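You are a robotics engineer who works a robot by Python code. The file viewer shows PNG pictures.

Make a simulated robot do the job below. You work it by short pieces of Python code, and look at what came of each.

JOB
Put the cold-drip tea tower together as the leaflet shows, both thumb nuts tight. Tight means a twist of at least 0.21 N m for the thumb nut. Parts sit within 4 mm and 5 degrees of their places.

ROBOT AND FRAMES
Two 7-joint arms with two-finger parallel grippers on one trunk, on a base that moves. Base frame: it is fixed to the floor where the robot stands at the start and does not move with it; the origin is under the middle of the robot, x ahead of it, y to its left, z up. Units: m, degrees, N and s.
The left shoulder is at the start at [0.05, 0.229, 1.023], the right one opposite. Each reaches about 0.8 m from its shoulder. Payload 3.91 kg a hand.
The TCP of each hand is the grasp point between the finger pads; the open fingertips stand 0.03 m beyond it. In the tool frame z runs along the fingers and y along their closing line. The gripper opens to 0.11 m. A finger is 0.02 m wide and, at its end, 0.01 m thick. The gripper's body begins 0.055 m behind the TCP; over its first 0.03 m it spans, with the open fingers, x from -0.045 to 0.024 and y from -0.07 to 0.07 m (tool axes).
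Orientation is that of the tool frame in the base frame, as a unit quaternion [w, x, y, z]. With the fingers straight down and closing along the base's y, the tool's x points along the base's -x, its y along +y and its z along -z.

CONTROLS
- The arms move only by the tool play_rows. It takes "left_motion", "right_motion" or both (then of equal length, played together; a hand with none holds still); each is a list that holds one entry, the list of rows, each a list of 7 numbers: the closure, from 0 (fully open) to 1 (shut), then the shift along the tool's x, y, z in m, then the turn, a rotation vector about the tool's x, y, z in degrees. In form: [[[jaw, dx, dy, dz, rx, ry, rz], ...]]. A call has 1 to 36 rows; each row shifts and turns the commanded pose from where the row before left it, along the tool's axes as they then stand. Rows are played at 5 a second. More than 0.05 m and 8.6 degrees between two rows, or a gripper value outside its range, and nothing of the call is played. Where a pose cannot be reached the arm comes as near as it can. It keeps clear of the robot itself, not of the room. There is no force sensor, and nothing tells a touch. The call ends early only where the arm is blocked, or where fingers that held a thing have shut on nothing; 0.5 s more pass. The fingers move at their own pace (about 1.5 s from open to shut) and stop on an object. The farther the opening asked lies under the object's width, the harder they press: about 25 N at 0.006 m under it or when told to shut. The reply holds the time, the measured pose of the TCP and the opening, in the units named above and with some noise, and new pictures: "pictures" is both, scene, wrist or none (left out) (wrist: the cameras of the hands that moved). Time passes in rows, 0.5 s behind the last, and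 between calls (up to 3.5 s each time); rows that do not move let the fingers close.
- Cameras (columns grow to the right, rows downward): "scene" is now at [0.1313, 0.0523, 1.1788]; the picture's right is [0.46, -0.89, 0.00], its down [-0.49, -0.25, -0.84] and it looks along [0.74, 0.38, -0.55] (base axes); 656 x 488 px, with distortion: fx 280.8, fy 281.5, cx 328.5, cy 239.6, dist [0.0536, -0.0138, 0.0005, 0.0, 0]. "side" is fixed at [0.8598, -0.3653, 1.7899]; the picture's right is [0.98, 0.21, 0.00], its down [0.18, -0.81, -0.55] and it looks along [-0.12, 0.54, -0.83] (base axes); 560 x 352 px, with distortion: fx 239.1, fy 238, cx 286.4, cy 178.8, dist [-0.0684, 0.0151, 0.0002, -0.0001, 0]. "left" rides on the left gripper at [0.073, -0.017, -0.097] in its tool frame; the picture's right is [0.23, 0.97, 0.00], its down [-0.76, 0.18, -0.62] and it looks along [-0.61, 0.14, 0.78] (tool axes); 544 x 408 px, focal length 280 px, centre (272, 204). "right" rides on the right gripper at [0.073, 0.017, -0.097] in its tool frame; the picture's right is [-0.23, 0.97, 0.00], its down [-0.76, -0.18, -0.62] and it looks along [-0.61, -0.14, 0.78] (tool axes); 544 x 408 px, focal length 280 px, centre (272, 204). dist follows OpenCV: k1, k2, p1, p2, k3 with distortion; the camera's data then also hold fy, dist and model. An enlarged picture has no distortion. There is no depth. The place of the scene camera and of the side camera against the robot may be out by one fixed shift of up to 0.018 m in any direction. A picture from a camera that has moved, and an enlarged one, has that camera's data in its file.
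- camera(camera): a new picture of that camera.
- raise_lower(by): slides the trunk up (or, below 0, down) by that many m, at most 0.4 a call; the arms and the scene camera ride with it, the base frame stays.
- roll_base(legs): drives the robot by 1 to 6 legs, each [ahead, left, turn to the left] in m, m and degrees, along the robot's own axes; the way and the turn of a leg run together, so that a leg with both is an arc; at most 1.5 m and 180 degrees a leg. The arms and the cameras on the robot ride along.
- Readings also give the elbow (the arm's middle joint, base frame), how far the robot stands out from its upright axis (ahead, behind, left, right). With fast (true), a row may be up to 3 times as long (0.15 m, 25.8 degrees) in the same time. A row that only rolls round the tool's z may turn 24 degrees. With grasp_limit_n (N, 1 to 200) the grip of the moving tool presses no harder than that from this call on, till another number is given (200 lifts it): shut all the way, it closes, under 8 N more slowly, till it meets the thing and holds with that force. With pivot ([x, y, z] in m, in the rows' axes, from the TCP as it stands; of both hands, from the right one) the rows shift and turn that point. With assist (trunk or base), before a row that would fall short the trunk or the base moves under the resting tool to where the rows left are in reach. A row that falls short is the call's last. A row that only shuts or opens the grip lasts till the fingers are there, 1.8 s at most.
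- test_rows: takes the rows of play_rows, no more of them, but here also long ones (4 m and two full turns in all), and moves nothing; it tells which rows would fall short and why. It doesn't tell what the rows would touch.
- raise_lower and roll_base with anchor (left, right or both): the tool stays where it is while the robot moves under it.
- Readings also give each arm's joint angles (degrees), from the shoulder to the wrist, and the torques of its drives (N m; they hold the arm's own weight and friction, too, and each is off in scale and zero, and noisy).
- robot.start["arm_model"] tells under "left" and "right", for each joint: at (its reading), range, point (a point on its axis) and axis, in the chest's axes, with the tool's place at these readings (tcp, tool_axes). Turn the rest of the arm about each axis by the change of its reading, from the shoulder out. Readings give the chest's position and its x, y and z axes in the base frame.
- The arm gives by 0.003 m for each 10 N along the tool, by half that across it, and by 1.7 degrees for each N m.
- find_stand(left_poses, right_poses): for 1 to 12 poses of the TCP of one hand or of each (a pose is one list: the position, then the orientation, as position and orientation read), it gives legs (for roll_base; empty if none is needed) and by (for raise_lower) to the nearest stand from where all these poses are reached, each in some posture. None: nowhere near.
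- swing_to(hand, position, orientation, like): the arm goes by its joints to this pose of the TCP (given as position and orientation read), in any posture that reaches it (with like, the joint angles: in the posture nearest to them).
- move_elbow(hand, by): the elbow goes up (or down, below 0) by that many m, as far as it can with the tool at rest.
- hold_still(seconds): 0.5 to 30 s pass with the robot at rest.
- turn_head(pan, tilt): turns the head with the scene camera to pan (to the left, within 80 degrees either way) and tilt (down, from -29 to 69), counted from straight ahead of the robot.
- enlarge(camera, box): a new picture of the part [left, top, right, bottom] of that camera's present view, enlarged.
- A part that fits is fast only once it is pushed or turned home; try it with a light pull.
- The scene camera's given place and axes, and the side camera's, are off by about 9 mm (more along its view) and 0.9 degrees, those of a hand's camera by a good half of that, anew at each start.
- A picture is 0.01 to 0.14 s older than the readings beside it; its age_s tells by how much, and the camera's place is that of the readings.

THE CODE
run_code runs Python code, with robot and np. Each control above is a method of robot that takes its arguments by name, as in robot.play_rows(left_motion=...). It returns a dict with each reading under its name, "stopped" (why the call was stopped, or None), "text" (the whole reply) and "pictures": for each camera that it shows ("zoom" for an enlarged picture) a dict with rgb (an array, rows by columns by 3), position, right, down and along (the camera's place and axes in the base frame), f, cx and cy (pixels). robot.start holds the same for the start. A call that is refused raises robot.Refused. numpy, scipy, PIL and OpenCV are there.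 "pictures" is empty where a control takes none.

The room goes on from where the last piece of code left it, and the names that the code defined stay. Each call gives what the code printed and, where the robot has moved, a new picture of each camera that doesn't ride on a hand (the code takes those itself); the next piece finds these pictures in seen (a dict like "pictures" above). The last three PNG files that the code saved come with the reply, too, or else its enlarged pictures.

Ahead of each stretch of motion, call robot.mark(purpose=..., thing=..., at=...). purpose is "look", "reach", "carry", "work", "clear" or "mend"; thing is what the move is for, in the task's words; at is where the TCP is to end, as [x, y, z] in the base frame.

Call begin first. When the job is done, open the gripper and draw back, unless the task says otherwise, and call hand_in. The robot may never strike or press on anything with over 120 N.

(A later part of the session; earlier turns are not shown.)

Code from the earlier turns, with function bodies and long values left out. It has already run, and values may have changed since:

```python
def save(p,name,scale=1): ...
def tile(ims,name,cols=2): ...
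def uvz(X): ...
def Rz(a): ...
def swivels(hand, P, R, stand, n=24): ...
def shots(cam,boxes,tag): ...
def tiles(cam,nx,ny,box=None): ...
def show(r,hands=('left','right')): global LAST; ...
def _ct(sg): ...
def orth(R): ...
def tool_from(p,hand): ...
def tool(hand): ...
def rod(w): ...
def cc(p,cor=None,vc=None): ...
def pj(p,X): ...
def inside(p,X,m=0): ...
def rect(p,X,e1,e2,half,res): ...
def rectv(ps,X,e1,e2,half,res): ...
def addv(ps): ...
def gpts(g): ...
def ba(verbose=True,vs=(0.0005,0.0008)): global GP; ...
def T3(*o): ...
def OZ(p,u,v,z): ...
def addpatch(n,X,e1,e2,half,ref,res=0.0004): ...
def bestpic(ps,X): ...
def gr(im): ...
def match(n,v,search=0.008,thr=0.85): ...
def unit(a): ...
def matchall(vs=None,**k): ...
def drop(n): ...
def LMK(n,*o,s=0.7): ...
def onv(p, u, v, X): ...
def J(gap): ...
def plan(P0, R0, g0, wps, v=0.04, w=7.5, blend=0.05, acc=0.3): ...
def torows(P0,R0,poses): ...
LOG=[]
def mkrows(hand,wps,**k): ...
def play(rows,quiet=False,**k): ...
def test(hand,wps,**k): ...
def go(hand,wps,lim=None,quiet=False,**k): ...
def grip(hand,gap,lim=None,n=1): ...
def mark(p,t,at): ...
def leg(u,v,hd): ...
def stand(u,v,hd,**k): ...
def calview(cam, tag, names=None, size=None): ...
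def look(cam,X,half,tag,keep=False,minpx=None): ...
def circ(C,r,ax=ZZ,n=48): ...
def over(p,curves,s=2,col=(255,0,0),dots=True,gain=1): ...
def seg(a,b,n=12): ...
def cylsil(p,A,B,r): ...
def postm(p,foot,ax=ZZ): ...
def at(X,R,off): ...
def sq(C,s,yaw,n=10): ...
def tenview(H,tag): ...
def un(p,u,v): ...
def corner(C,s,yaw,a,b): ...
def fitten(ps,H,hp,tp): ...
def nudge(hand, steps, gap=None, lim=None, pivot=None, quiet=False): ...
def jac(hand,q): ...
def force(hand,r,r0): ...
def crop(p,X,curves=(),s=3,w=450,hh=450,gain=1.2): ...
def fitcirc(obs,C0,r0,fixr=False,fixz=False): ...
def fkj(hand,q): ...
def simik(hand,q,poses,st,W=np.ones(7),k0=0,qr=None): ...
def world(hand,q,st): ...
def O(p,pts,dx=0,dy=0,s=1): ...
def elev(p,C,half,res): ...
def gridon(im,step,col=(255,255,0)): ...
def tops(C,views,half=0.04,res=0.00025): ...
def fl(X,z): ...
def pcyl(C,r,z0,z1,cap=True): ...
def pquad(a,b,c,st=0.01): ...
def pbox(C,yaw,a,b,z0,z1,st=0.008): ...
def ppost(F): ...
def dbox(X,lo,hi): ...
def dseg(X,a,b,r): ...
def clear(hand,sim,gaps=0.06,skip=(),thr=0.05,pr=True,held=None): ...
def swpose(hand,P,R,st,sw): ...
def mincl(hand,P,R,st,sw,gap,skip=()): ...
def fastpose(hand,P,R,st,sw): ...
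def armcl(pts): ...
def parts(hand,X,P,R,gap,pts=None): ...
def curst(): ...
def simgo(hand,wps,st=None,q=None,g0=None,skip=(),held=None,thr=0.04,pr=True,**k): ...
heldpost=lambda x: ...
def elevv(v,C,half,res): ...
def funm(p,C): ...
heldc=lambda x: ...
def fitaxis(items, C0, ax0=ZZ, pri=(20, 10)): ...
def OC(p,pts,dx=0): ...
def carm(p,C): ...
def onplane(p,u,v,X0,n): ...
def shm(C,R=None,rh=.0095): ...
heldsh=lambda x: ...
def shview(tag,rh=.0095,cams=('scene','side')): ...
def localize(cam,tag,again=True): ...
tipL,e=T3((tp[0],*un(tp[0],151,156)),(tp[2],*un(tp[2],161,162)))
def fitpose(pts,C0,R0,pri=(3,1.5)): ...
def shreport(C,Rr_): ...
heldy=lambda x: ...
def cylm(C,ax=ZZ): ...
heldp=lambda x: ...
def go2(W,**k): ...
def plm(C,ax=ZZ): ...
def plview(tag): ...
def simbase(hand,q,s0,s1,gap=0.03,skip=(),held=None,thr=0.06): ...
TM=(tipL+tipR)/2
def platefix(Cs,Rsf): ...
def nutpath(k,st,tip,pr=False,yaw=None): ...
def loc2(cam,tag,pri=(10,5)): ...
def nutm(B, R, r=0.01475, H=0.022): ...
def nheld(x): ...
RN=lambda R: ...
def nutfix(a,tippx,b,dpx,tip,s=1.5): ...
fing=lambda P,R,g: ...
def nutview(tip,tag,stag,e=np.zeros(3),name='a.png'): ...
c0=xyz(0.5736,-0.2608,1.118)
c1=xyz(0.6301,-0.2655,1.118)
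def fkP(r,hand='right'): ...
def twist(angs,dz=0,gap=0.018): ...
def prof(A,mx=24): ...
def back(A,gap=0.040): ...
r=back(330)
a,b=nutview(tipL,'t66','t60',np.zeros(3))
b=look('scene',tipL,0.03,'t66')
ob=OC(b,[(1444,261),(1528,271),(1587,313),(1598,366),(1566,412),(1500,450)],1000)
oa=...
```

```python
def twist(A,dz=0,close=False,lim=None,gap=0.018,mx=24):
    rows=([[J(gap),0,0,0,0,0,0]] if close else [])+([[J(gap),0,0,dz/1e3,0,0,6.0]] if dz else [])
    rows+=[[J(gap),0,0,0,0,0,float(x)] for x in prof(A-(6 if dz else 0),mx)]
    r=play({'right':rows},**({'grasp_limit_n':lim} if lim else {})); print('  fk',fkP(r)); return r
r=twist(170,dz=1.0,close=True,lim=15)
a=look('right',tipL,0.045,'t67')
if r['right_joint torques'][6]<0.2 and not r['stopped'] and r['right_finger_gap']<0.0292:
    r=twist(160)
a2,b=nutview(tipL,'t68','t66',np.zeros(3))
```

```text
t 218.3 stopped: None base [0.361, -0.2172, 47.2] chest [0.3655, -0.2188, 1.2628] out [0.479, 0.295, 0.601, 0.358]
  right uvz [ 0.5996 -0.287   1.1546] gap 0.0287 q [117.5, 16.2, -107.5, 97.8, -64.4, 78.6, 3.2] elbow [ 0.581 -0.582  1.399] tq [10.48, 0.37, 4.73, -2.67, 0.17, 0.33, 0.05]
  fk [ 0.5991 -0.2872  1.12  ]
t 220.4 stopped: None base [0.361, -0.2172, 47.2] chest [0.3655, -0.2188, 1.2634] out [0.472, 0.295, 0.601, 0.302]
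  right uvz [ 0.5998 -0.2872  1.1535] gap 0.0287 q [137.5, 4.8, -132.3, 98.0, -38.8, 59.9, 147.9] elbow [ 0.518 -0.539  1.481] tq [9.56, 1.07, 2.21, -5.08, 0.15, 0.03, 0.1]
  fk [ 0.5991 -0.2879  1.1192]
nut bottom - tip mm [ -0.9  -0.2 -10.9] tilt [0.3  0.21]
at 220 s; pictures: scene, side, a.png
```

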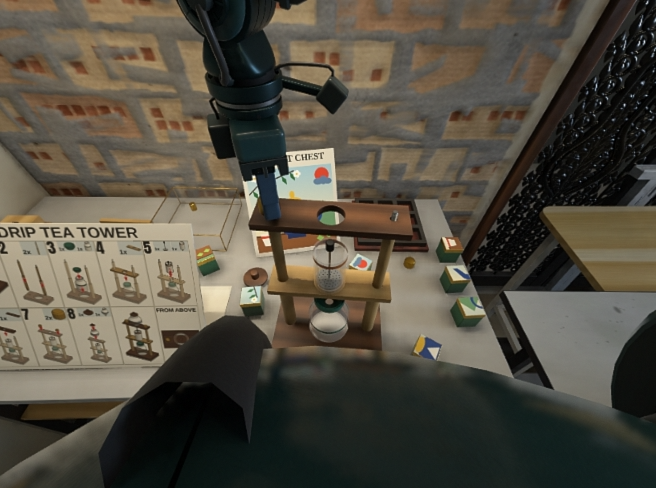

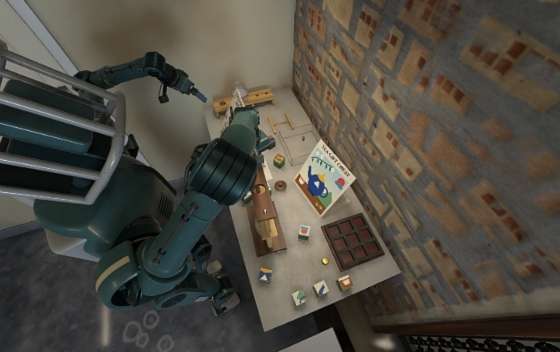

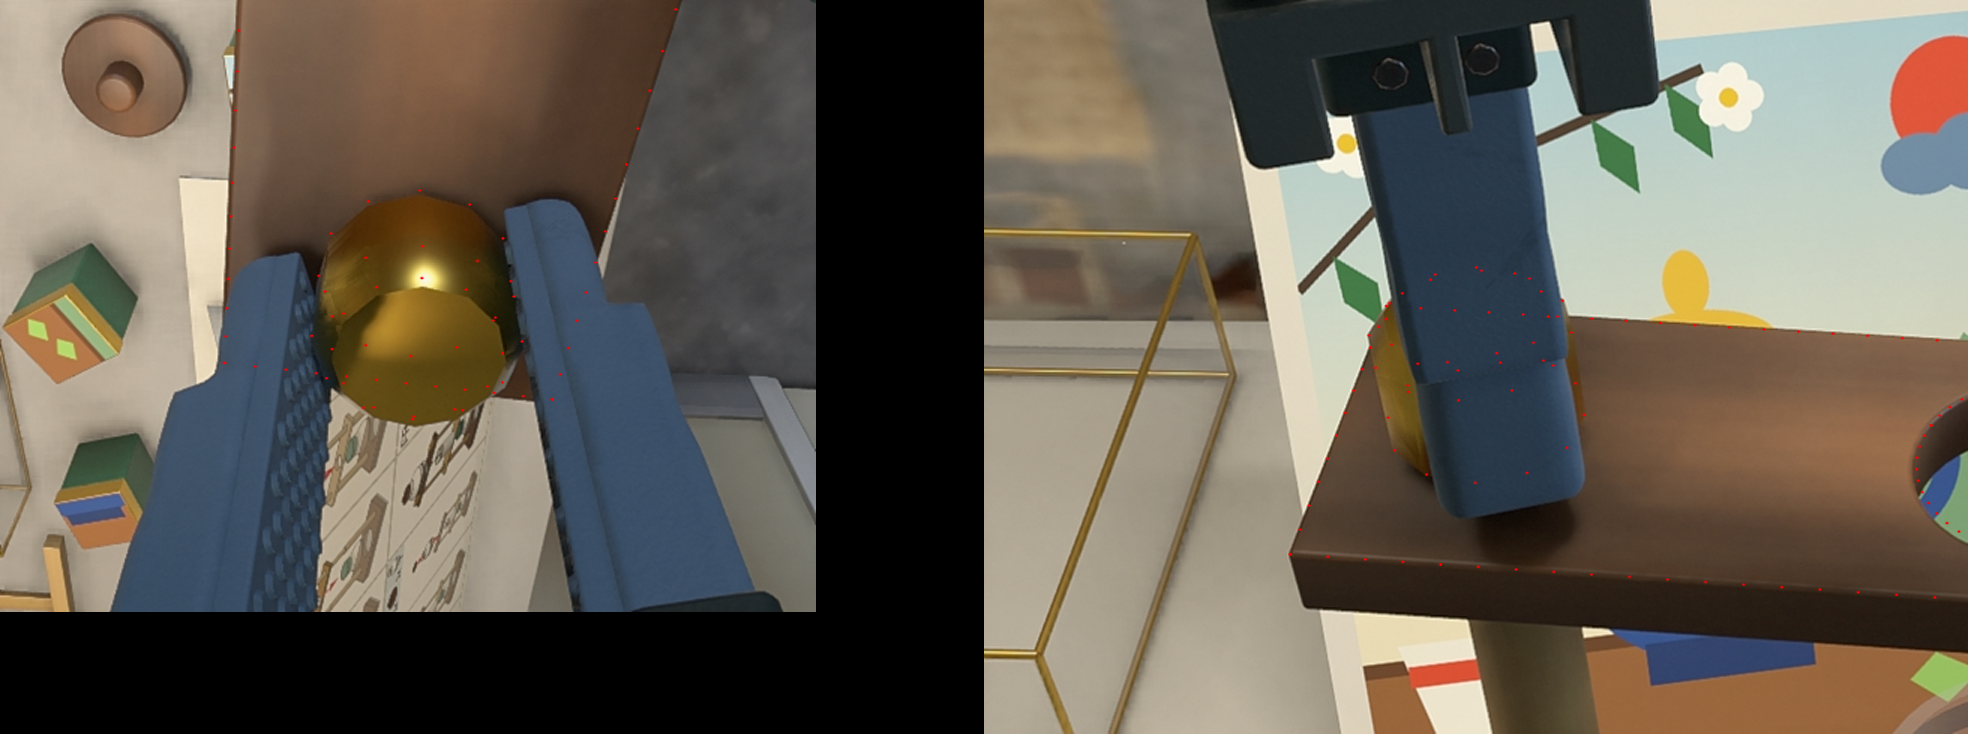

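```python
r=back(330); r0=r
def free(r): return r['right_joint torques'][6]<0.19 and not r['stopped'] and r['right_finger_gap']<0.0290
r=twist(130,dz=1.0,close=True)
for A in (110,90):
    if free(r): r=twist(A)
a,b=nutview(tipL,'t69','t66',np.zeros(3))
```

```text
every row is in reach
t 224.3 stopped: None base [0.361, -0.2172, 47.2] chest [0.3654, -0.2187, 1.2631] out [0.476, 0.295, 0.601, 0.361]
  right uvz [ 0.5991 -0.2873  1.1531] gap 0.0397 q [103.2, 18.6, -90.8, 98.2, -77.0, 91.9, -162.1] elbow [ 0.605 -0.589  1.33 ] tq [10.86, -0.22, 5.8, -1.23, 0.07, 0.23, 0.05]
  fk [ 0.5987 -0.288   1.1192]
t 227.3 stopped: None base [0.361, -0.2172, 47.2] chest [0.3653, -0.2189, 1.2627] out [0.476, 0.295, 0.601, 0.362]
  right uvz [ 0.5996 -0.2866  1.1533] gap 0.0288 q [112.9, 17.5, -102.1, 98.2, -68.9, 82.6, -34.5] elbow [ 0.591 -0.584  1.378] tq [9.72, 0.29, 3.87, -1.35, 0.01, 0.01, 0.06]
  fk [ 0.5985 -0.2872  1.1192]
t 228.9 stopped: None base [0.361, -0.2172, 47.2] chest [0.3653, -0.2185, 1.2626] out [0.517, 0.295, 0.601, 0.347]
  right uvz [ 0.6002 -0.2863  1.1528] gap 0.0288 q [124.2, 13.8, -115.7, 97.9, -57.2, 72.1, 69.5] elbow [ 0.567 -0.571  1.428] tq [10.12, 0.48, 3.77, -3.06, 0.06, 0.44, 0.07]
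  fk [ 0.5987 -0.2874  1.1191]
t 230.3 stopped: None base [0.361, -0.2172, 47.2] chest [0.366, -0.2193, 1.2624] out [0.471, 0.295, 0.601, 0.306]
  right uvz [ 0.5992 -0.2875  1.1538] gap 0.0288 q [136.5, 5.8, -131.0, 98.3, -40.7, 60.5, 149.2] elbow [ 0.523 -0.544  1.477] tq [8.96, 1.64, 3.02, -4.87, 0.15, 0.3, -0.03]
  fk [ 0.5987 -0.2889  1.1175]
nut bottom - tip mm [ -1.5  -0.1 -11.6] tilt [0.15 0.11]
at 230 s; pictures: scene, side, a.png
```

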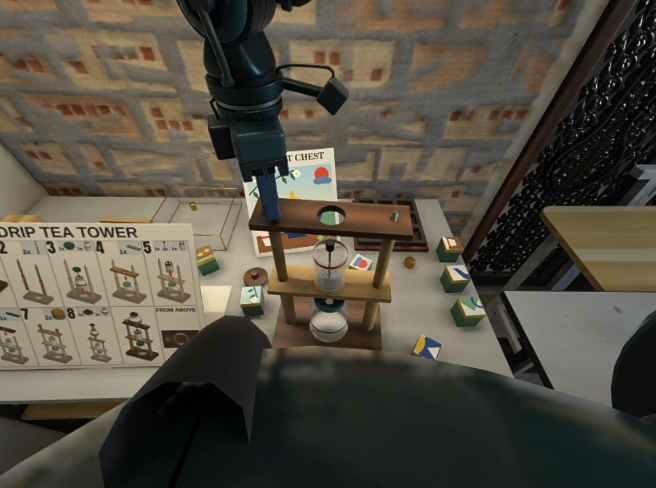

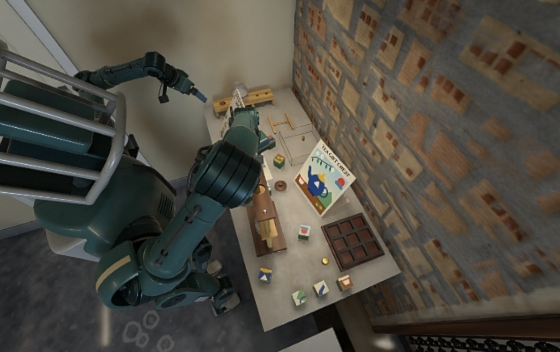

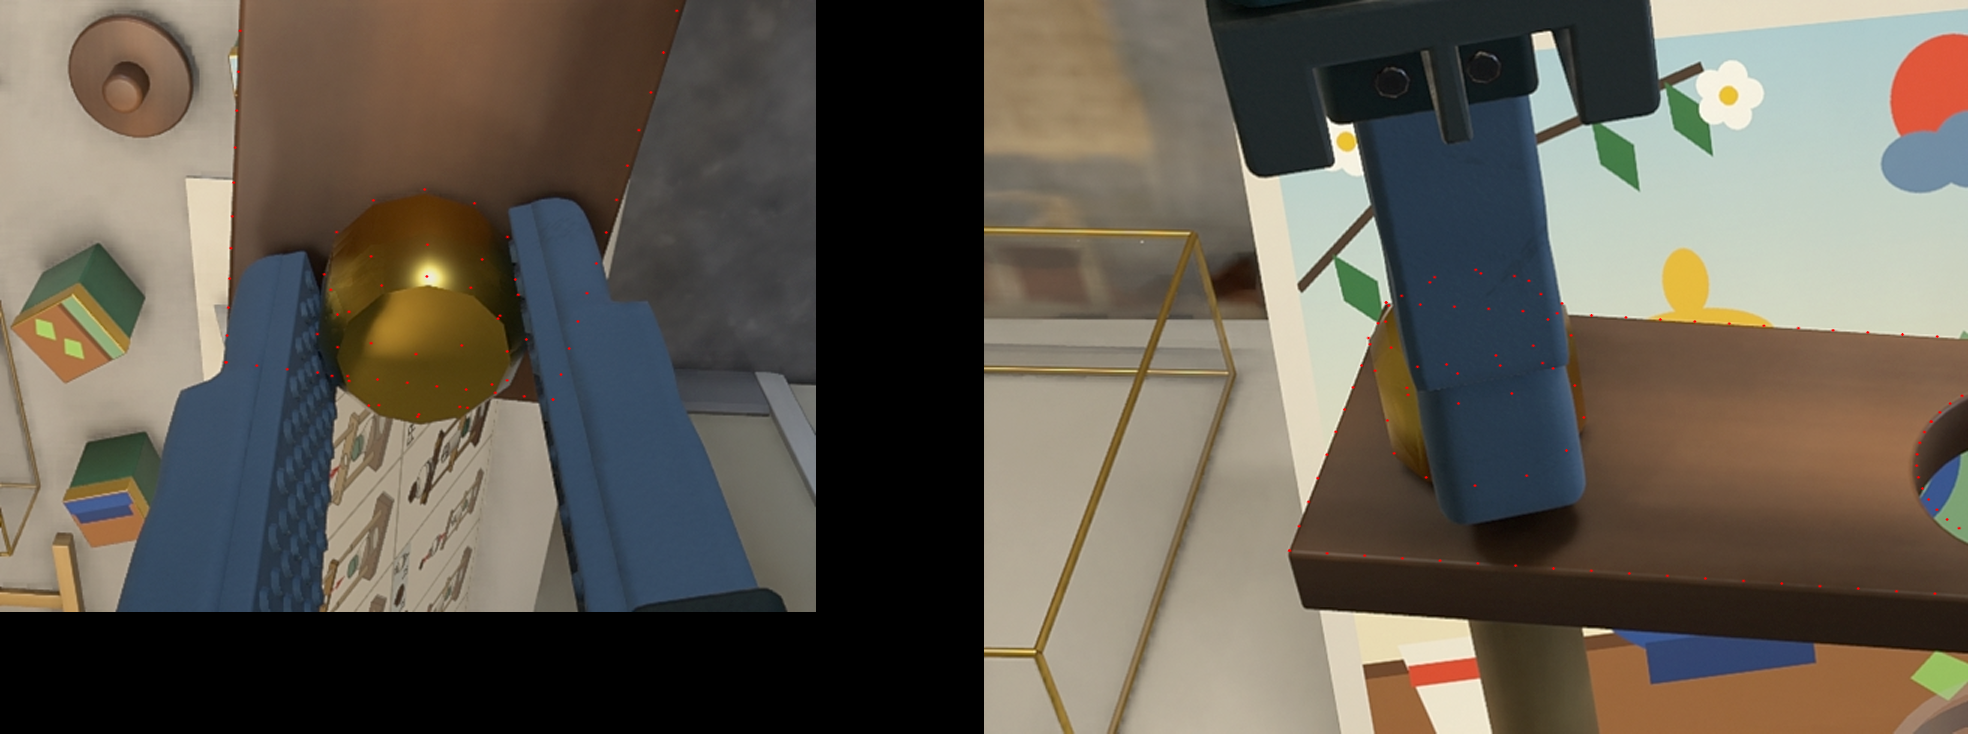

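```python
r=back(330); r0=r; a0=look('right',tipL,0.045,'t70')
r=twist(70,dz=0.5,close=True); tot=70
while free(r) and tot<=285:
    r=twist(45); tot+=45
print(tot)
a,b=nutview(tipL,'t71','t66',np.zeros(3))
```

```text
every row is in reach
t 234.1 stopped: None base [0.361, -0.2172, 47.2] chest [0.366, -0.2192, 1.2619] out [0.475, 0.295, 0.601, 0.36]
  right uvz [ 0.5994 -0.2873  1.154 ] gap 0.0399 q [103.0, 18.5, -90.6, 98.2, -77.2, 92.1, -161.8] elbow [ 0.607 -0.586  1.332] tq [10.5, 0.28, 5.66, -0.91, -0.05, 0.18, 0.04]
  fk [ 0.5986 -0.2885  1.1178]
t 236.6 stopped: None base [0.361, -0.2172, 47.2] chest [0.3661, -0.2171, 1.2644] out [0.464, 0.295, 0.601, 0.364]
  right uvz [ 0.6014 -0.2872  1.1522] gap 0.0291 q [107.5, 18.4, -96.2, 97.8, -73.1, 87.3, -93.2] elbow [ 0.602 -0.588  1.351] tq [10.61, 0.08, 5.69, -1.39, -0.18, 0.17, 0.11]
  fk [ 0.6014 -0.2863  1.1192]
70
nut bottom - tip mm [ -0.1   0.6 -11.7] tilt [0.61 0.03]
at 237 s; pictures: scene, side, a.png
```

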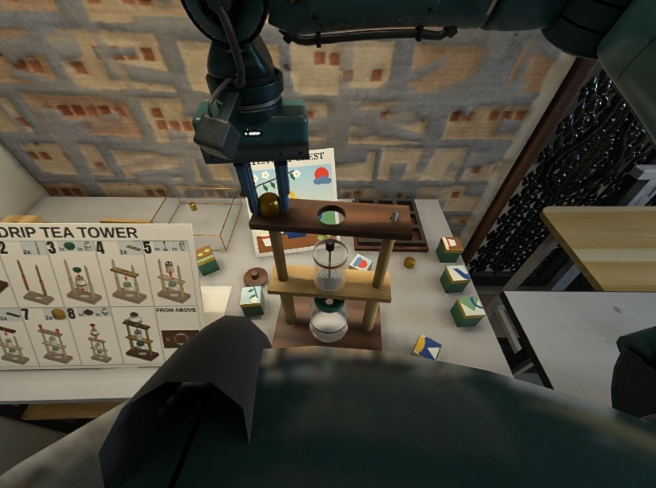

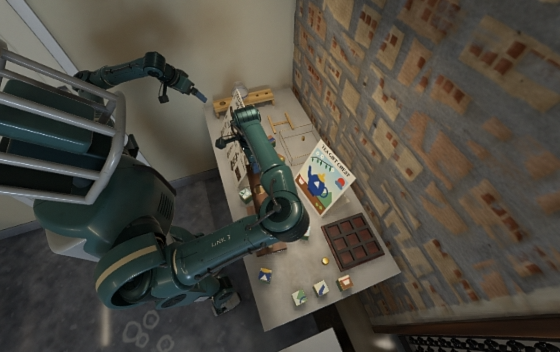

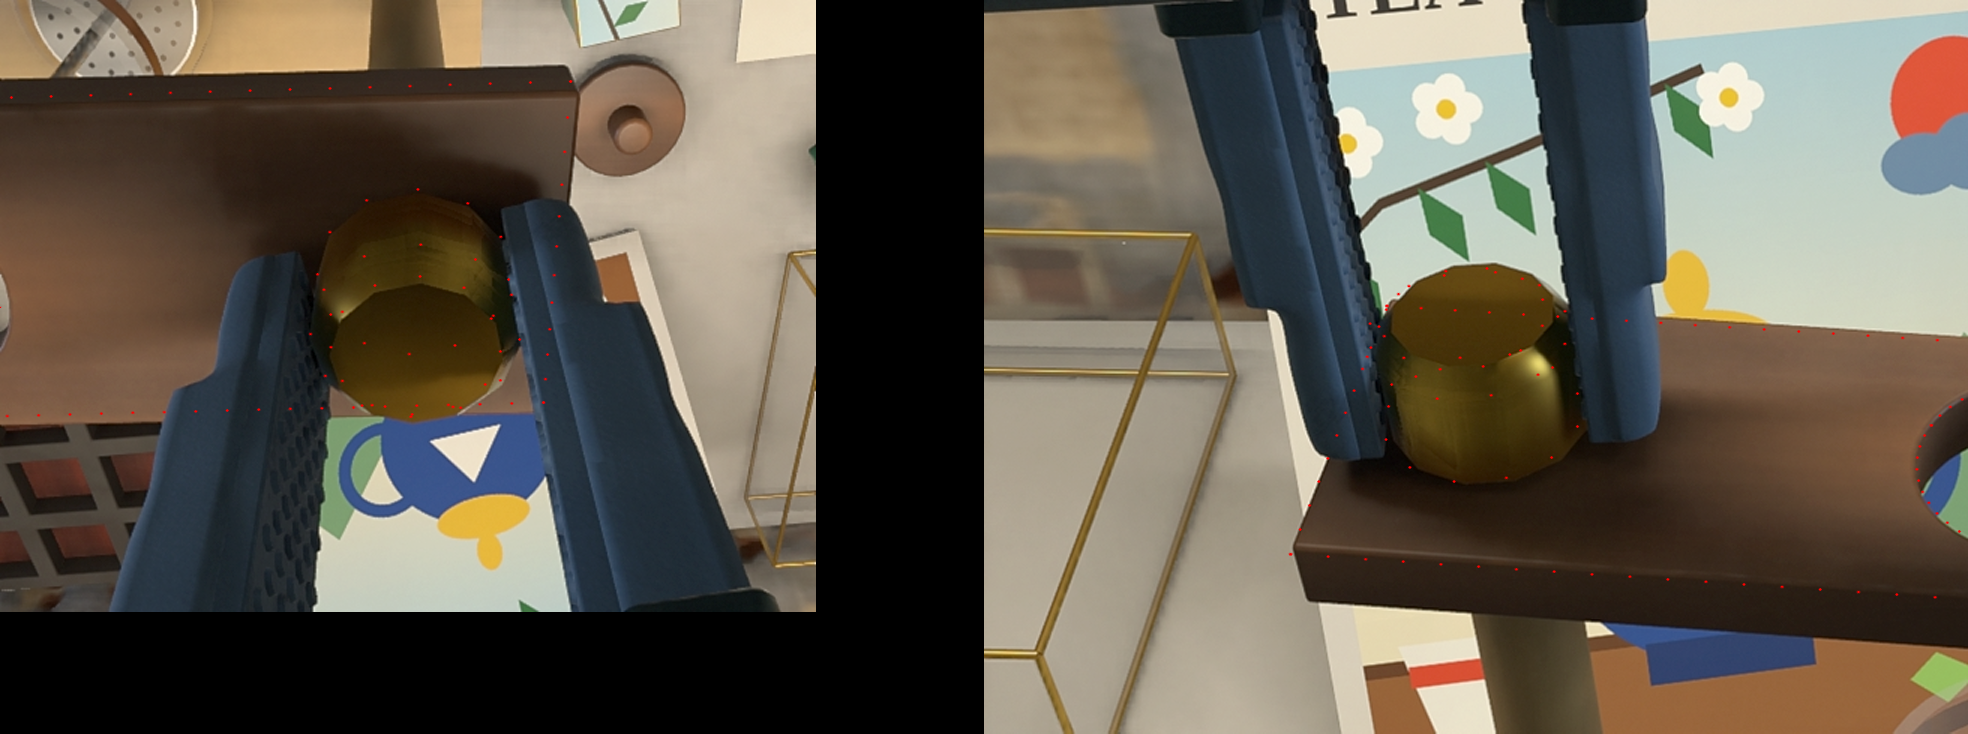

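```python
from scipy.ndimage import map_coordinates, gaussian_filter
from scipy.optimize import minimize
def nutph(a,pr=True):
    # place and turn of the nut's top face in the tool frame
    P,R=tool_from(a,'right'); q=cc(a); im=gaussian_filter(np.sqrt(a['rgb'].astype(float)),(0.7,0.7,0))
    t=np.linspace(-.9,.9,9)
    def sc(x):
        an=np.radians(x[2]+30*np.arange(12))[:,None]; ap=x[3]/1e3; out=[]
        for d in(-.00022,.00022):
            X=np.stack([x[0]/1e3+(ap+d)*np.cos(an)-t*ap*.268*np.sin(an),x[1]/1e3+(ap+d)*np.sin(an)+t*ap*.268*np.cos(an),0*an*t+0.0117],-1).reshape(-1,3)
            uv=pj(q,P+X@R.T); out.append(np.stack([map_coordinates(im[...,c],uv[:,::-1].T,order=1) for c in range(3)],-1))
        return -np.sqrt(np.linalg.norm(out[0]-out[1],axis=1)).mean()
    c=sorted((sc([x,y,ph,11.5]),x,y,ph) for x in np.arange(-2.4,2.5,.4) for y in(-.8,-.4,0,.4,.8) for ph in(-10,0,10))
    s=min((minimize(sc,[*k[1:],11.5],method='Nelder-Mead',options=dict(initial_simplex=np.array([*k[1:],11.5])+np.r_[np.zeros((1,4)),np.diag([.2,.2,4,.15])])) for k in c[:3]),key=lambda s:s.fun)
    if pr: print('  nut in hand x,y,turn,apothem',s.x.round(2),round(s.fun,2))
    return s.x
nutph(a0); nutph(a2); nutph(a)
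def free(r):
    ph=nutph(look('right',TIP,0.04,'tn'))[2]
    return r['right_joint torques'][6]<0.19 and not r['stopped'] and abs(ph)<3.5
TIP=tipL
r=twist(45); tot+=45
while free(r) and tot<=285:
    r=twist(45); tot+=45
print(tot)
a,b=nutview(tipL,'t72','t66',np.zeros(3))
```

```text
nut in hand x,y,turn,apothem [-0.41 -0.58 -0.22 11.54] -2.33
  nut in hand x,y,turn,apothem [-0.81 -0.01  0.26 11.57] -1.86
  nut in hand x,y,turn,apothem [-0.6  -0.06 -0.18 11.53] -1.81
t 237.9 stopped: None base [0.361, -0.2172, 47.2] chest [0.366, -0.218, 1.2622] out [0.474, 0.295, 0.601, 0.364]
  right uvz [ 0.5989 -0.287   1.1527] gap 0.0291 q [111.4, 18.0, -100.5, 98.4, -70.2, 83.8, -49.1] elbow [ 0.599 -0.586  1.368] tq [10.14, 0.05, 5.15, -2.64, 0.2, 0.35, -0.07]
  fk [ 0.5996 -0.2878  1.1177]
  nut in hand x,y,turn,apothem [-0.75 -0.1   0.49 11.54] -1.8
t 239.1 stopped: None base [0.361, -0.2172, 47.2] chest [0.3666, -0.2194, 1.2632] out [0.474, 0.295, 0.601, 0.361]
  right uvz [ 0.5993 -0.2869  1.1526] gap 0.0291 q [115.0, 17.1, -105.1, 98.3, -66.8, 80.2, -5.6] elbow [ 0.585 -0.587  1.385] tq [10.81, 0.06, 4.86, -2.74, 0.09, 0.29, 0.08]
  fk [ 0.5992 -0.2894  1.1169]
  nut in hand x,y,turn,apothem [-0.8  -0.1   0.8  11.57] -1.79
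t 240.2 stopped: None base [0.361, -0.2172, 47.2] chest [0.3662, -0.2178, 1.2622] out [0.51, 0.295, 0.601, 0.356]
  right uvz [ 0.5993 -0.2873  1.1525] gap 0.0291 q [120.0, 15.7, -110.7, 98.2, -62.0, 75.9, 36.8] elbow [ 0.575 -0.581  1.406] tq [10.4, 0.21, 5.04, -3.02, 0.01, 0.16, 0.08]
  fk [ 0.6002 -0.2882  1.118 ]
  nut in hand x,y,turn,apothem [-0.8   0.01 -0.21 11.55] -1.7
t 241.3 stopped: None base [0.361, -0.2172, 47.2] chest [0.3659, -0.2185, 1.2615] out [0.513, 0.295, 0.601, 0.345]
  right uvz [ 0.5993 -0.287   1.1529] gap 0.0291 q [125.2, 13.3, -117.1, 98.1, -56.3, 70.8, 79.0] elbow [ 0.566 -0.572  1.43 ] tq [10.61, 0.51, 4.08, -3.12, 0.07, 0.09, 0.09]
  fk [ 0.5995 -0.2877  1.1165]
  nut in hand x,y,turn,apothem [-0.73 -0.01 -0.06 11.53] -1.28
t 242.4 stopped: None base [0.361, -0.2172, 47.2] chest [0.3657, -0.2183, 1.2615] out [0.475, 0.295, 0.601, 0.328]
  right uvz [ 0.5996 -0.2869  1.1527] gap 0.0291 q [130.6, 10.0, -123.7, 98.1, -49.8, 65.9, 120.0] elbow [ 0.544 -0.56   1.455] tq [10.07, 1.56, 3.19, -3.7, 0.04, 0.46, -0.05]
  fk [ 0.5998 -0.2875  1.1162]
  nut in hand x,y,turn,apothem [-0.7   0.03  0.34 11.53] -1.52
295
nut bottom - tip mm [  0.3  -0.8 -13.2] tilt [0.01 0.32]
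at 242 s; pictures: scene, side, a.png
```

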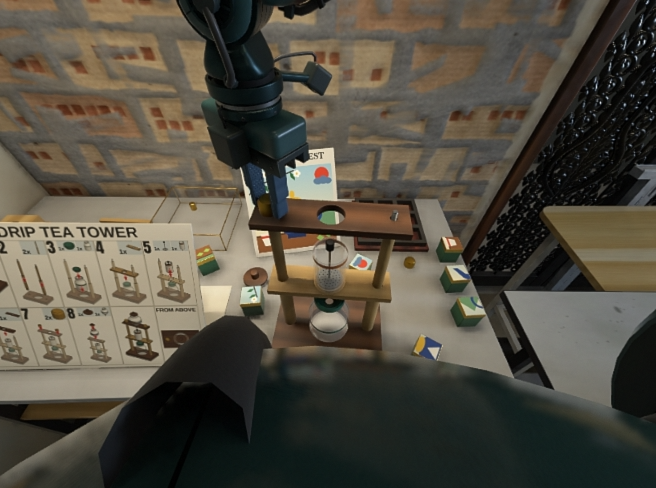

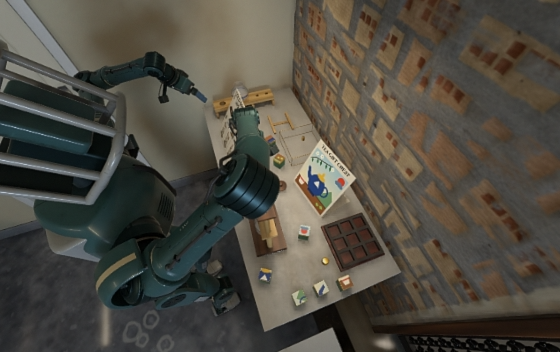

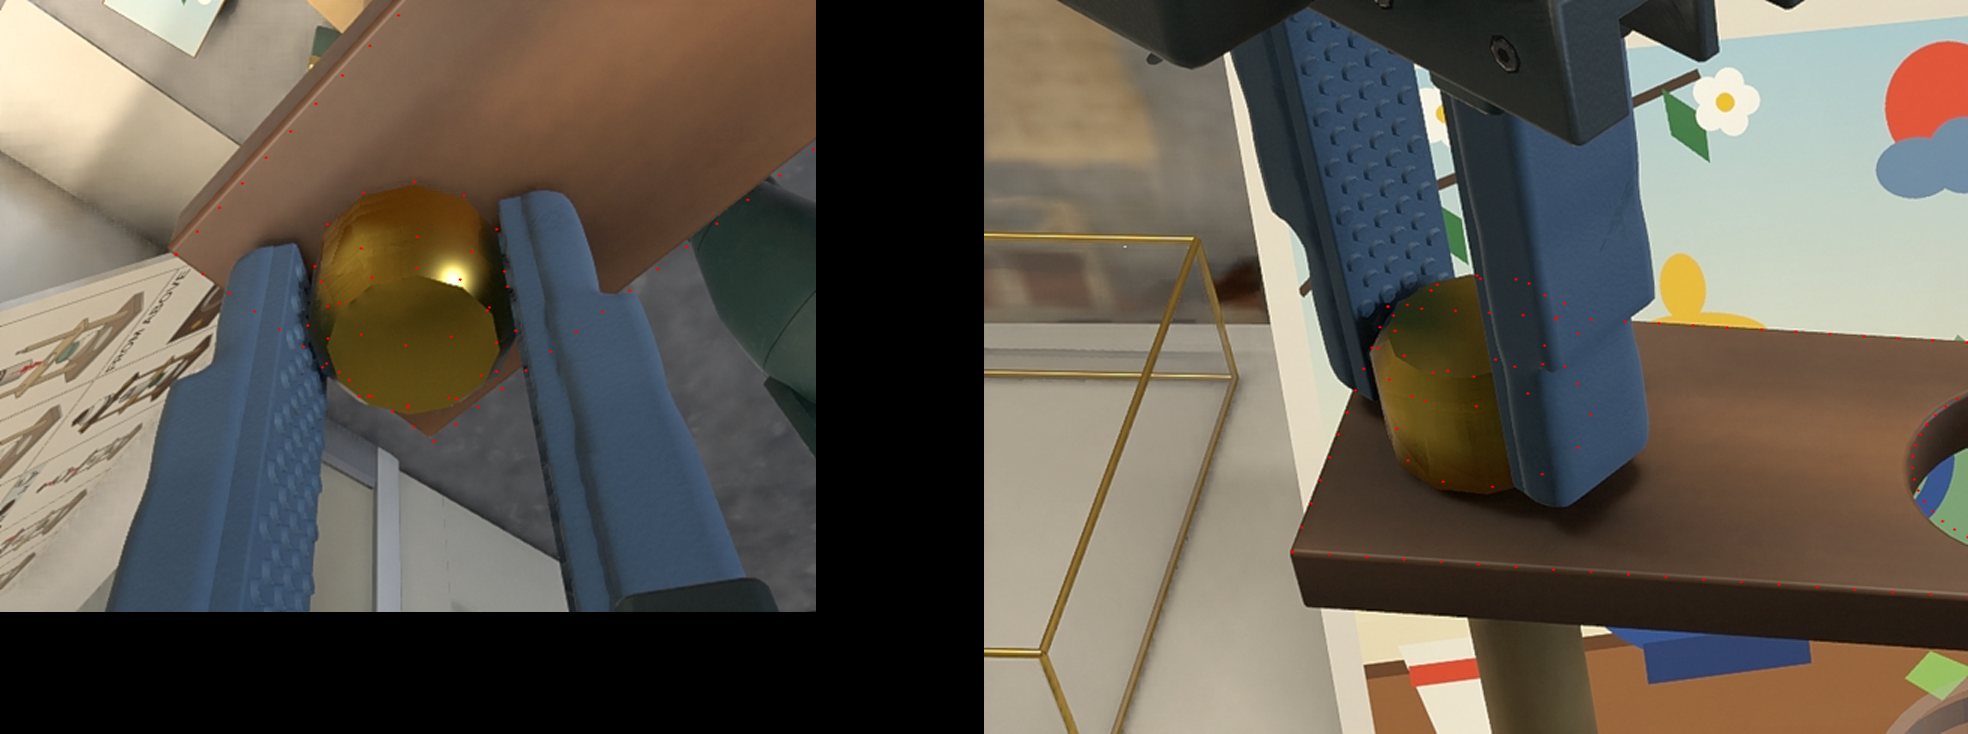

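```python
localize('scene','t73')
b=look('scene',tipL,0.03,'t73')
save(crop(b,tipL,[c0]+nutm(fl(tipL,1.118),RN(tool('right')[1])),s=3,w=1000,hh=1000,gain=1.6),'a.png')
```

```text
Traceback (most recent call last):
  File "code62", line 3, in localize
    if again: calview(cam,tag)
              ~~~~~~~^^^^^^^^^
  File "code17", line 68, in calview
    if bs: addv(shots(cam,bs,tag)); matchall([(cam,tag)],search=0.008)
                                    ~~~~~~~~^^^^^^^^^^^^^^^^^^^^^^^^^^
  File "code14", line 51, in matchall
    g=[n for n in PATCH if match(n,v,**k)]; print(v,len(g),end='; ')
                           ~~~~~^^^^^^^^^
  File "code14", line 39, in match
    X=LM[n]+res*((i+di-c)*e1+(j+dj-c)*e2); ob(n,p,*pj(cc(p),X),0.5); return m[j,i]
                                           ~~^^^^^^^^^^^^^^^^^^^^^^
TypeError: 'list' object is not callable
at 242 s; pictures: 1196_zoom.png, 1197_zoom.png, 1198_zoom.png
```

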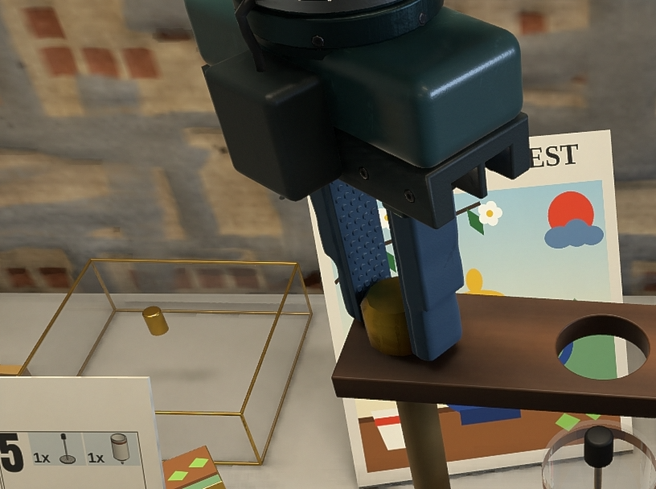

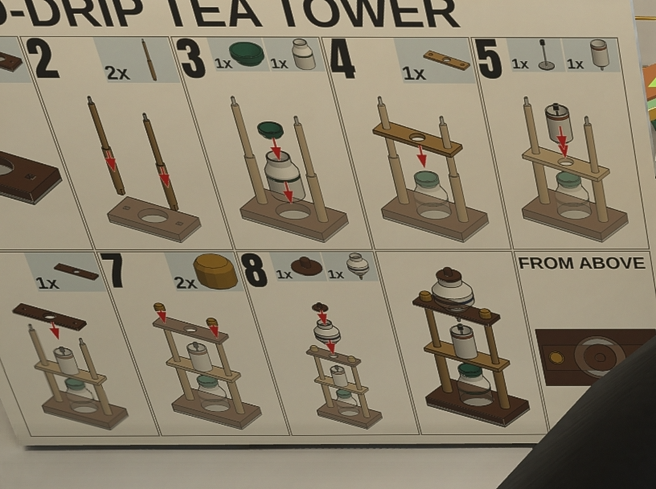

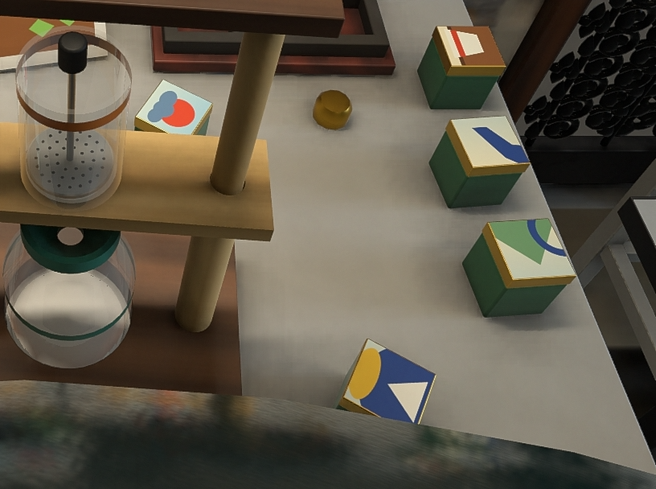

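```python
import linecache,re,ast
def restore(name):
    last=None
    for i in range(1,200):
        src=''.join(linecache.getlines('code%d'%i))
        if 'def '+name+'(' in src:
            for nd in ast.parse(src).body:
                if isinstance(nd,ast.FunctionDef) and nd.name==name: last=ast.get_source_segment(src,nd)
    print(last); exec(last,globals())
restore('ob')
localize('scene','t74')
b=look('scene',tipL,0.03,'t74')
save(crop(b,tipL,[c0]+nutm(fl(tipL,1.118),RN(tool('right')[1])),s=3,w=1000,hh=1000,gain=1.6),'a.png')
```

```text
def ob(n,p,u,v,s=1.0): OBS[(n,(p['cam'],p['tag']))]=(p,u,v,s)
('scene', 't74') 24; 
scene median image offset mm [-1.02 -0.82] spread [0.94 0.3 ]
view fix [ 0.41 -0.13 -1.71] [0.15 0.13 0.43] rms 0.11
at 242 s; pictures: a.png
```

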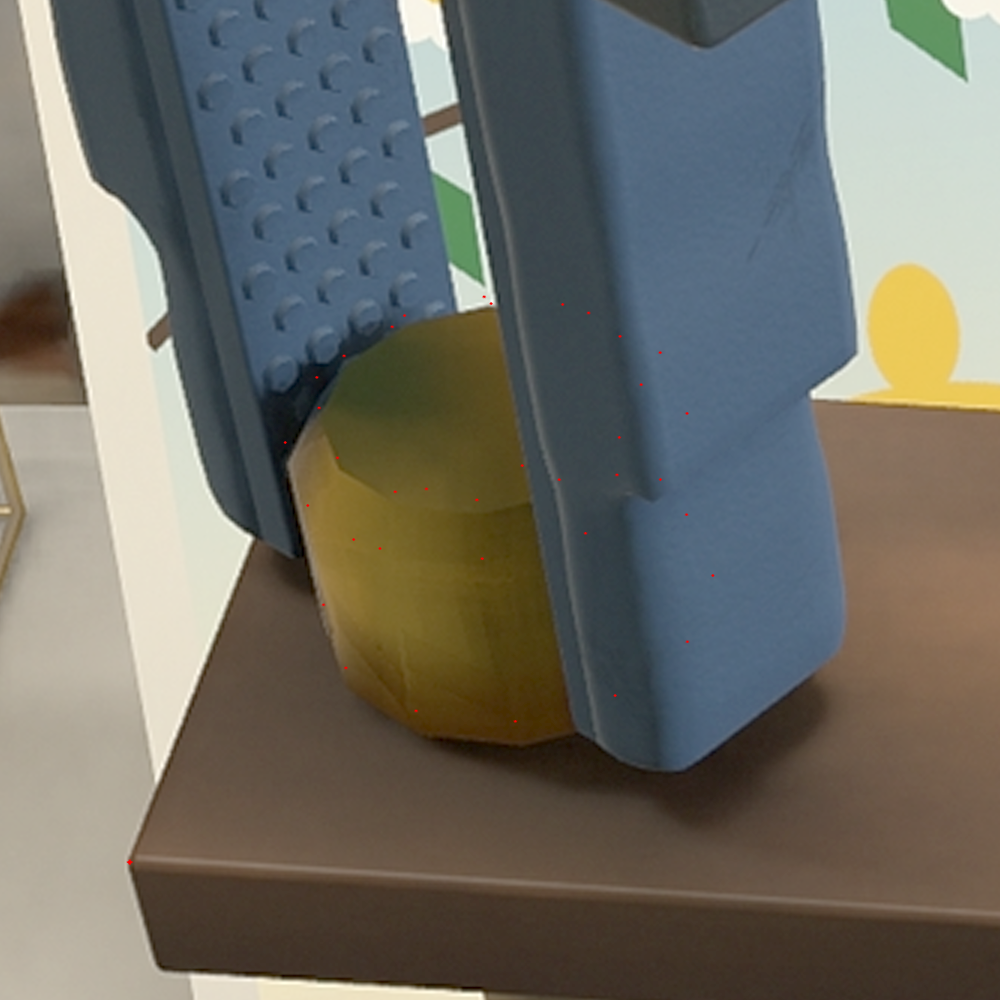

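```python
r=twist(35); TOT=330*4
if free(r):
    r=back(330); r0=r
    r=twist(50,dz=0.3,close=True); tot=50
    while free(r) and tot<=200:
        r=twist(50); tot+=50
    TOT+=tot
print(TOT)
a,b=nutview(tipL,'t75','t74',np.zeros(3))
```

```text
t 243.4 stopped: None base [0.361, -0.2172, 47.2] chest [0.3658, -0.2185, 1.2618] out [0.473, 0.295, 0.601, 0.309]
  right uvz [ 0.6015 -0.2873  1.151 ] gap 0.0291 q [135.7, 6.4, -130.3, 98.1, -41.7, 60.9, 149.9] elbow [ 0.525 -0.546  1.475] tq [9.52, 1.2, 2.74, -4.17, 0.11, 0.0, 0.07]
  fk [ 0.6002 -0.2876  1.1163]
  nut in hand x,y,turn,apothem [-0.63  0.01 -0.22 11.52] -1.86
every row is in reach
t 247.2 stopped: None base [0.361, -0.2172, 47.2] chest [0.3657, -0.2181, 1.2638] out [0.476, 0.295, 0.601, 0.361]
  right uvz [ 0.5996 -0.2867  1.1529] gap 0.0398 q [102.8, 18.6, -90.6, 98.3, -77.5, 92.1, -161.8] elbow [ 0.607 -0.587  1.329] tq [10.57, 0.2, 6.07, -1.52, -0.14, 0.22, 0.02]
  fk [ 0.5997 -0.2879  1.1184]
t 249.5 stopped: None base [0.361, -0.2172, 47.2] chest [0.3654, -0.2184, 1.2631] out [0.463, 0.295, 0.601, 0.363]
  right uvz [ 0.5997 -0.2863  1.1528] gap 0.0288 q [106.4, 18.5, -94.7, 98.0, -74.2, 88.6, -112.8] elbow [ 0.601 -0.586  1.346] tq [9.39, -0.12, 4.41, -2.08, -0.07, 0.26, 0.01]
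  fk [ 0.5996 -0.2873  1.1188]
  nut in hand x,y,turn,apothem [ 0.01  0.12 -0.31 11.44] -1.95
t 250.9 stopped: None base [0.361, -0.2172, 47.2] chest [0.3658, -0.2178, 1.261] out [0.469, 0.295, 0.601, 0.363]
  right uvz [ 0.5994 -0.2861  1.1526] gap 0.0288 q [110.3, 18.0, -99.1, 98.2, -71.2, 85.1, -63.6] elbow [ 0.598 -0.588  1.365] tq [10.12, -0.04, 4.22, -1.53, 0.22, 0.35, 0.08]
  fk [ 0.5999 -0.2871  1.1172]
  nut in hand x,y,turn,apothem [-0.03  0.   -0.09 11.43] -1.76
t 252.2 stopped: None base [0.361, -0.2172, 47.2] chest [0.3652, -0.2174, 1.2624] out [0.471, 0.295, 0.601, 0.361]
  right uvz [ 0.5996 -0.287   1.1516] gap 0.0295 q [114.1, 17.1, -103.8, 98.3, -67.8, 81.3, -14.9] elbow [ 0.59  -0.587  1.38 ] tq [9.85, 0.23, 5.49, -2.58, 0.3, 0.2, 0.02]
  fk [ 0.5984 -0.2861  1.1169]
  nut in hand x,y,turn,apothem [ 1.51  0.   11.85 11.49] -1.39
1470
nut bottom - tip mm [ -1.1   0.5 -13.9] tilt [0.03 0.32]
at 252 s; pictures: scene, side, a.png
```

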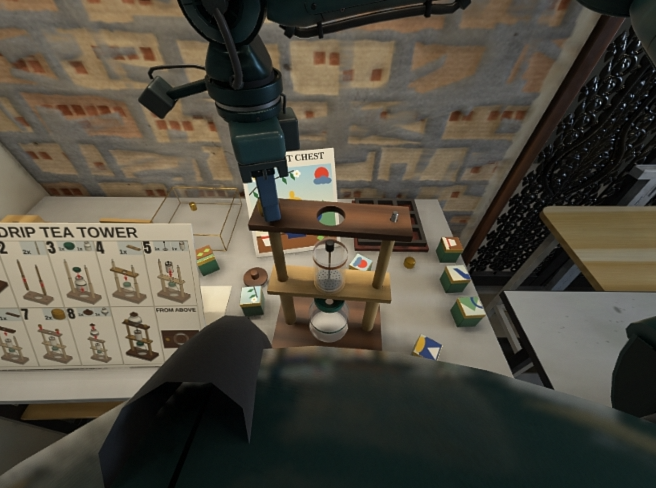

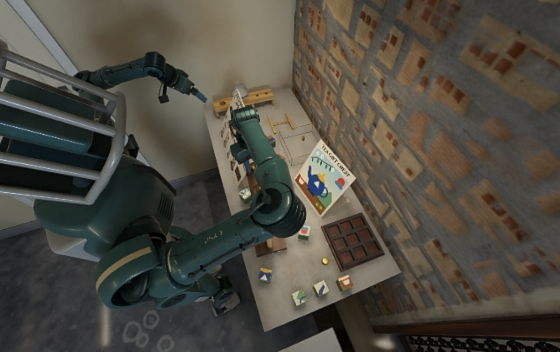

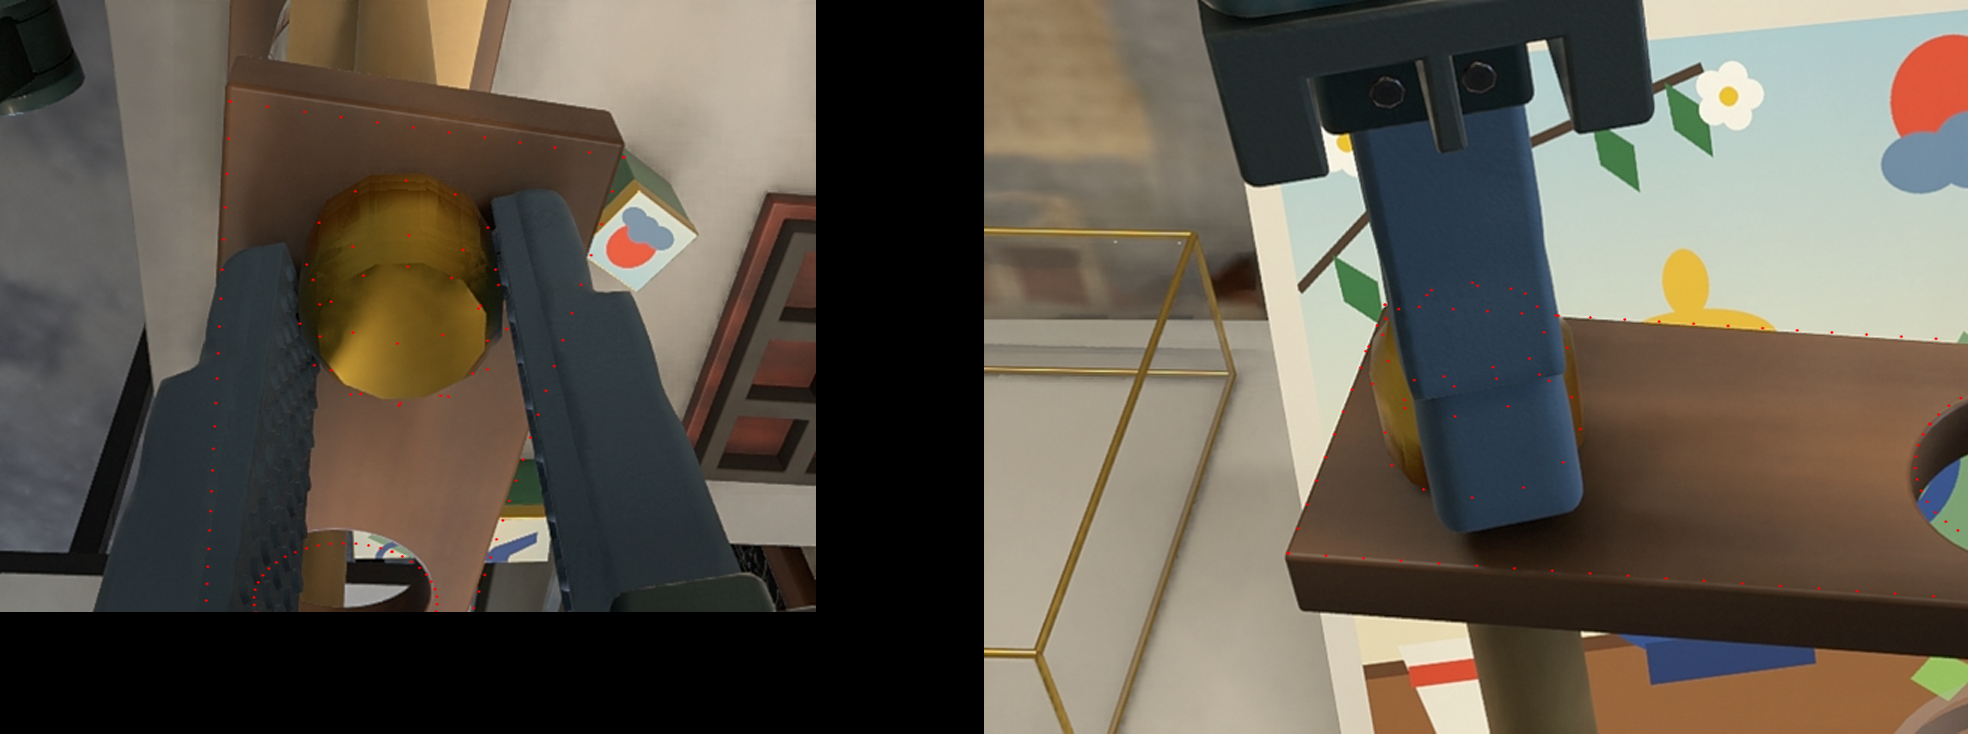

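```python
z7=[x['right_joint torques'][6] for x in LOG[-30:-1]]; print('free joint-7 torque',np.mean(z7).round(3),np.std(z7).round(3))
r=play({'right':[[J(0.018),0,0,0,0,0,2.0],[J(0.018),0,0,0,0,0,2.0]]})
nutph(look('right',TIP,0.04,'tn'))
for i in range(2): print(robot.hold_still(seconds=0.5)['right_joint torques'])
nutph(look('right',TIP,0.04,'tn'))
```

```text
free joint-7 torque 0.049 0.045
t 252.9 stopped: None base [0.361, -0.2172, 47.2] chest [0.3651, -0.2175, 1.2624] out [0.471, 0.295, 0.601, 0.36]
  right uvz [ 0.5997 -0.2867  1.1517] gap 0.0295 q [114.3, 17.1, -104.1, 98.3, -67.6, 81.0, -11.4] elbow [ 0.593 -0.582  1.383] tq [10.73, 0.17, 5.2, -2.62, 0.23, 0.03, 0.12]
  nut in hand x,y,turn,apothem [ 1.23  0.05  8.03 11.48] -1.5
[10.38, 0.46, 5.49, -2.51, 0.11, 0.16, 0.08]
[10.52, 0.63, 5.17, -2.19, 0.05, 0.15, 0.09]
  nut in hand x,y,turn,apothem [ 1.18  0.03  7.66 11.47] -1.49
at 254 s; pictures: scene, side, 1229_zoom.png, 1233_zoom.png
```

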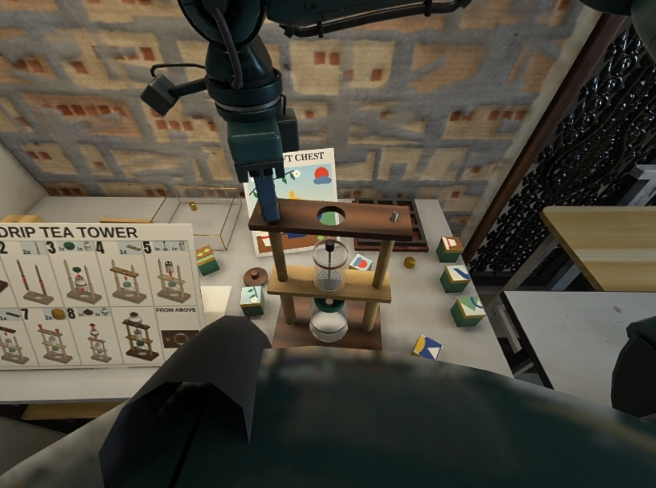

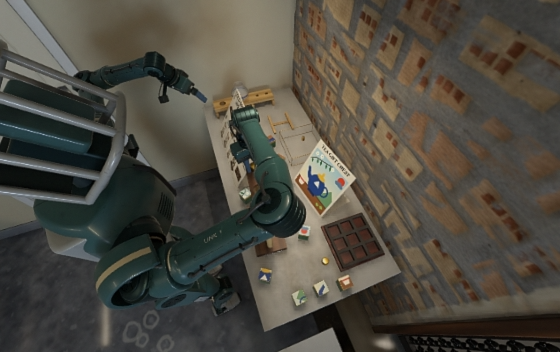

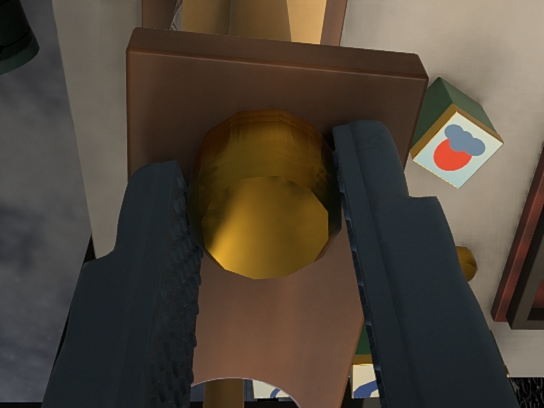

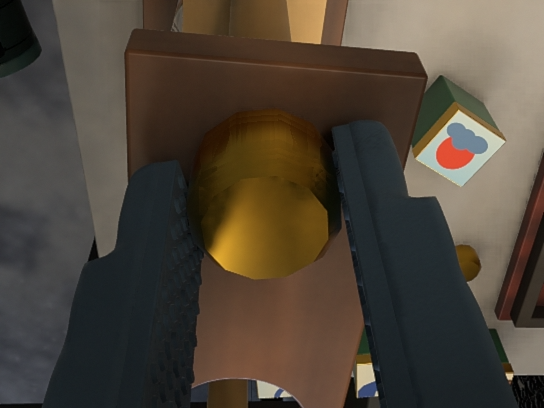

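```python
r=play({'right':[[1,0,0,0,0,0,4.0],[1,0,0,0,0,0,4.0],[1,0,0,0,0,0,3.0],[1,0,0,0,0,0,3.0]]},grasp_limit_n=200)
nutph(look('right',TIP,0.04,'tn'))
for i in range(2): print(robot.hold_still(seconds=0.5)['right_joint torques'])
a,b=nutview(tipL,'t76','t74',np.zeros(3)); nutph(a)
```

```text
t 255.1 stopped: None base [0.361, -0.2172, 47.2] chest [0.3651, -0.2174, 1.2624] out [0.476, 0.295, 0.601, 0.36]
  right uvz [ 0.599  -0.2869  1.1516] gap 0.029 q [115.3, 16.9, -105.3, 98.1, -66.7, 80.1, 1.6] elbow [ 0.588 -0.583  1.387] tq [10.28, 0.39, 5.24, -2.85, 0.42, 0.2, 0.42]
  nut in hand x,y,turn,apothem [ 1.59  0.03 -1.07 11.49] -2.1
[10.45, 0.5, 5.05, -2.79, 0.42, 0.11, 0.39]
[10.04, 0.39, 5.43, -2.67, 0.43, 0.07, 0.35]
nut bottom - tip mm [ -0.1  -0.6 -12.5] tilt [0.13 0.2 ]
  nut in hand x,y,turn,apothem [ 1.59 -0.   -1.02 11.5 ] -2.09
at 256 s; pictures: scene, side, a.png
```

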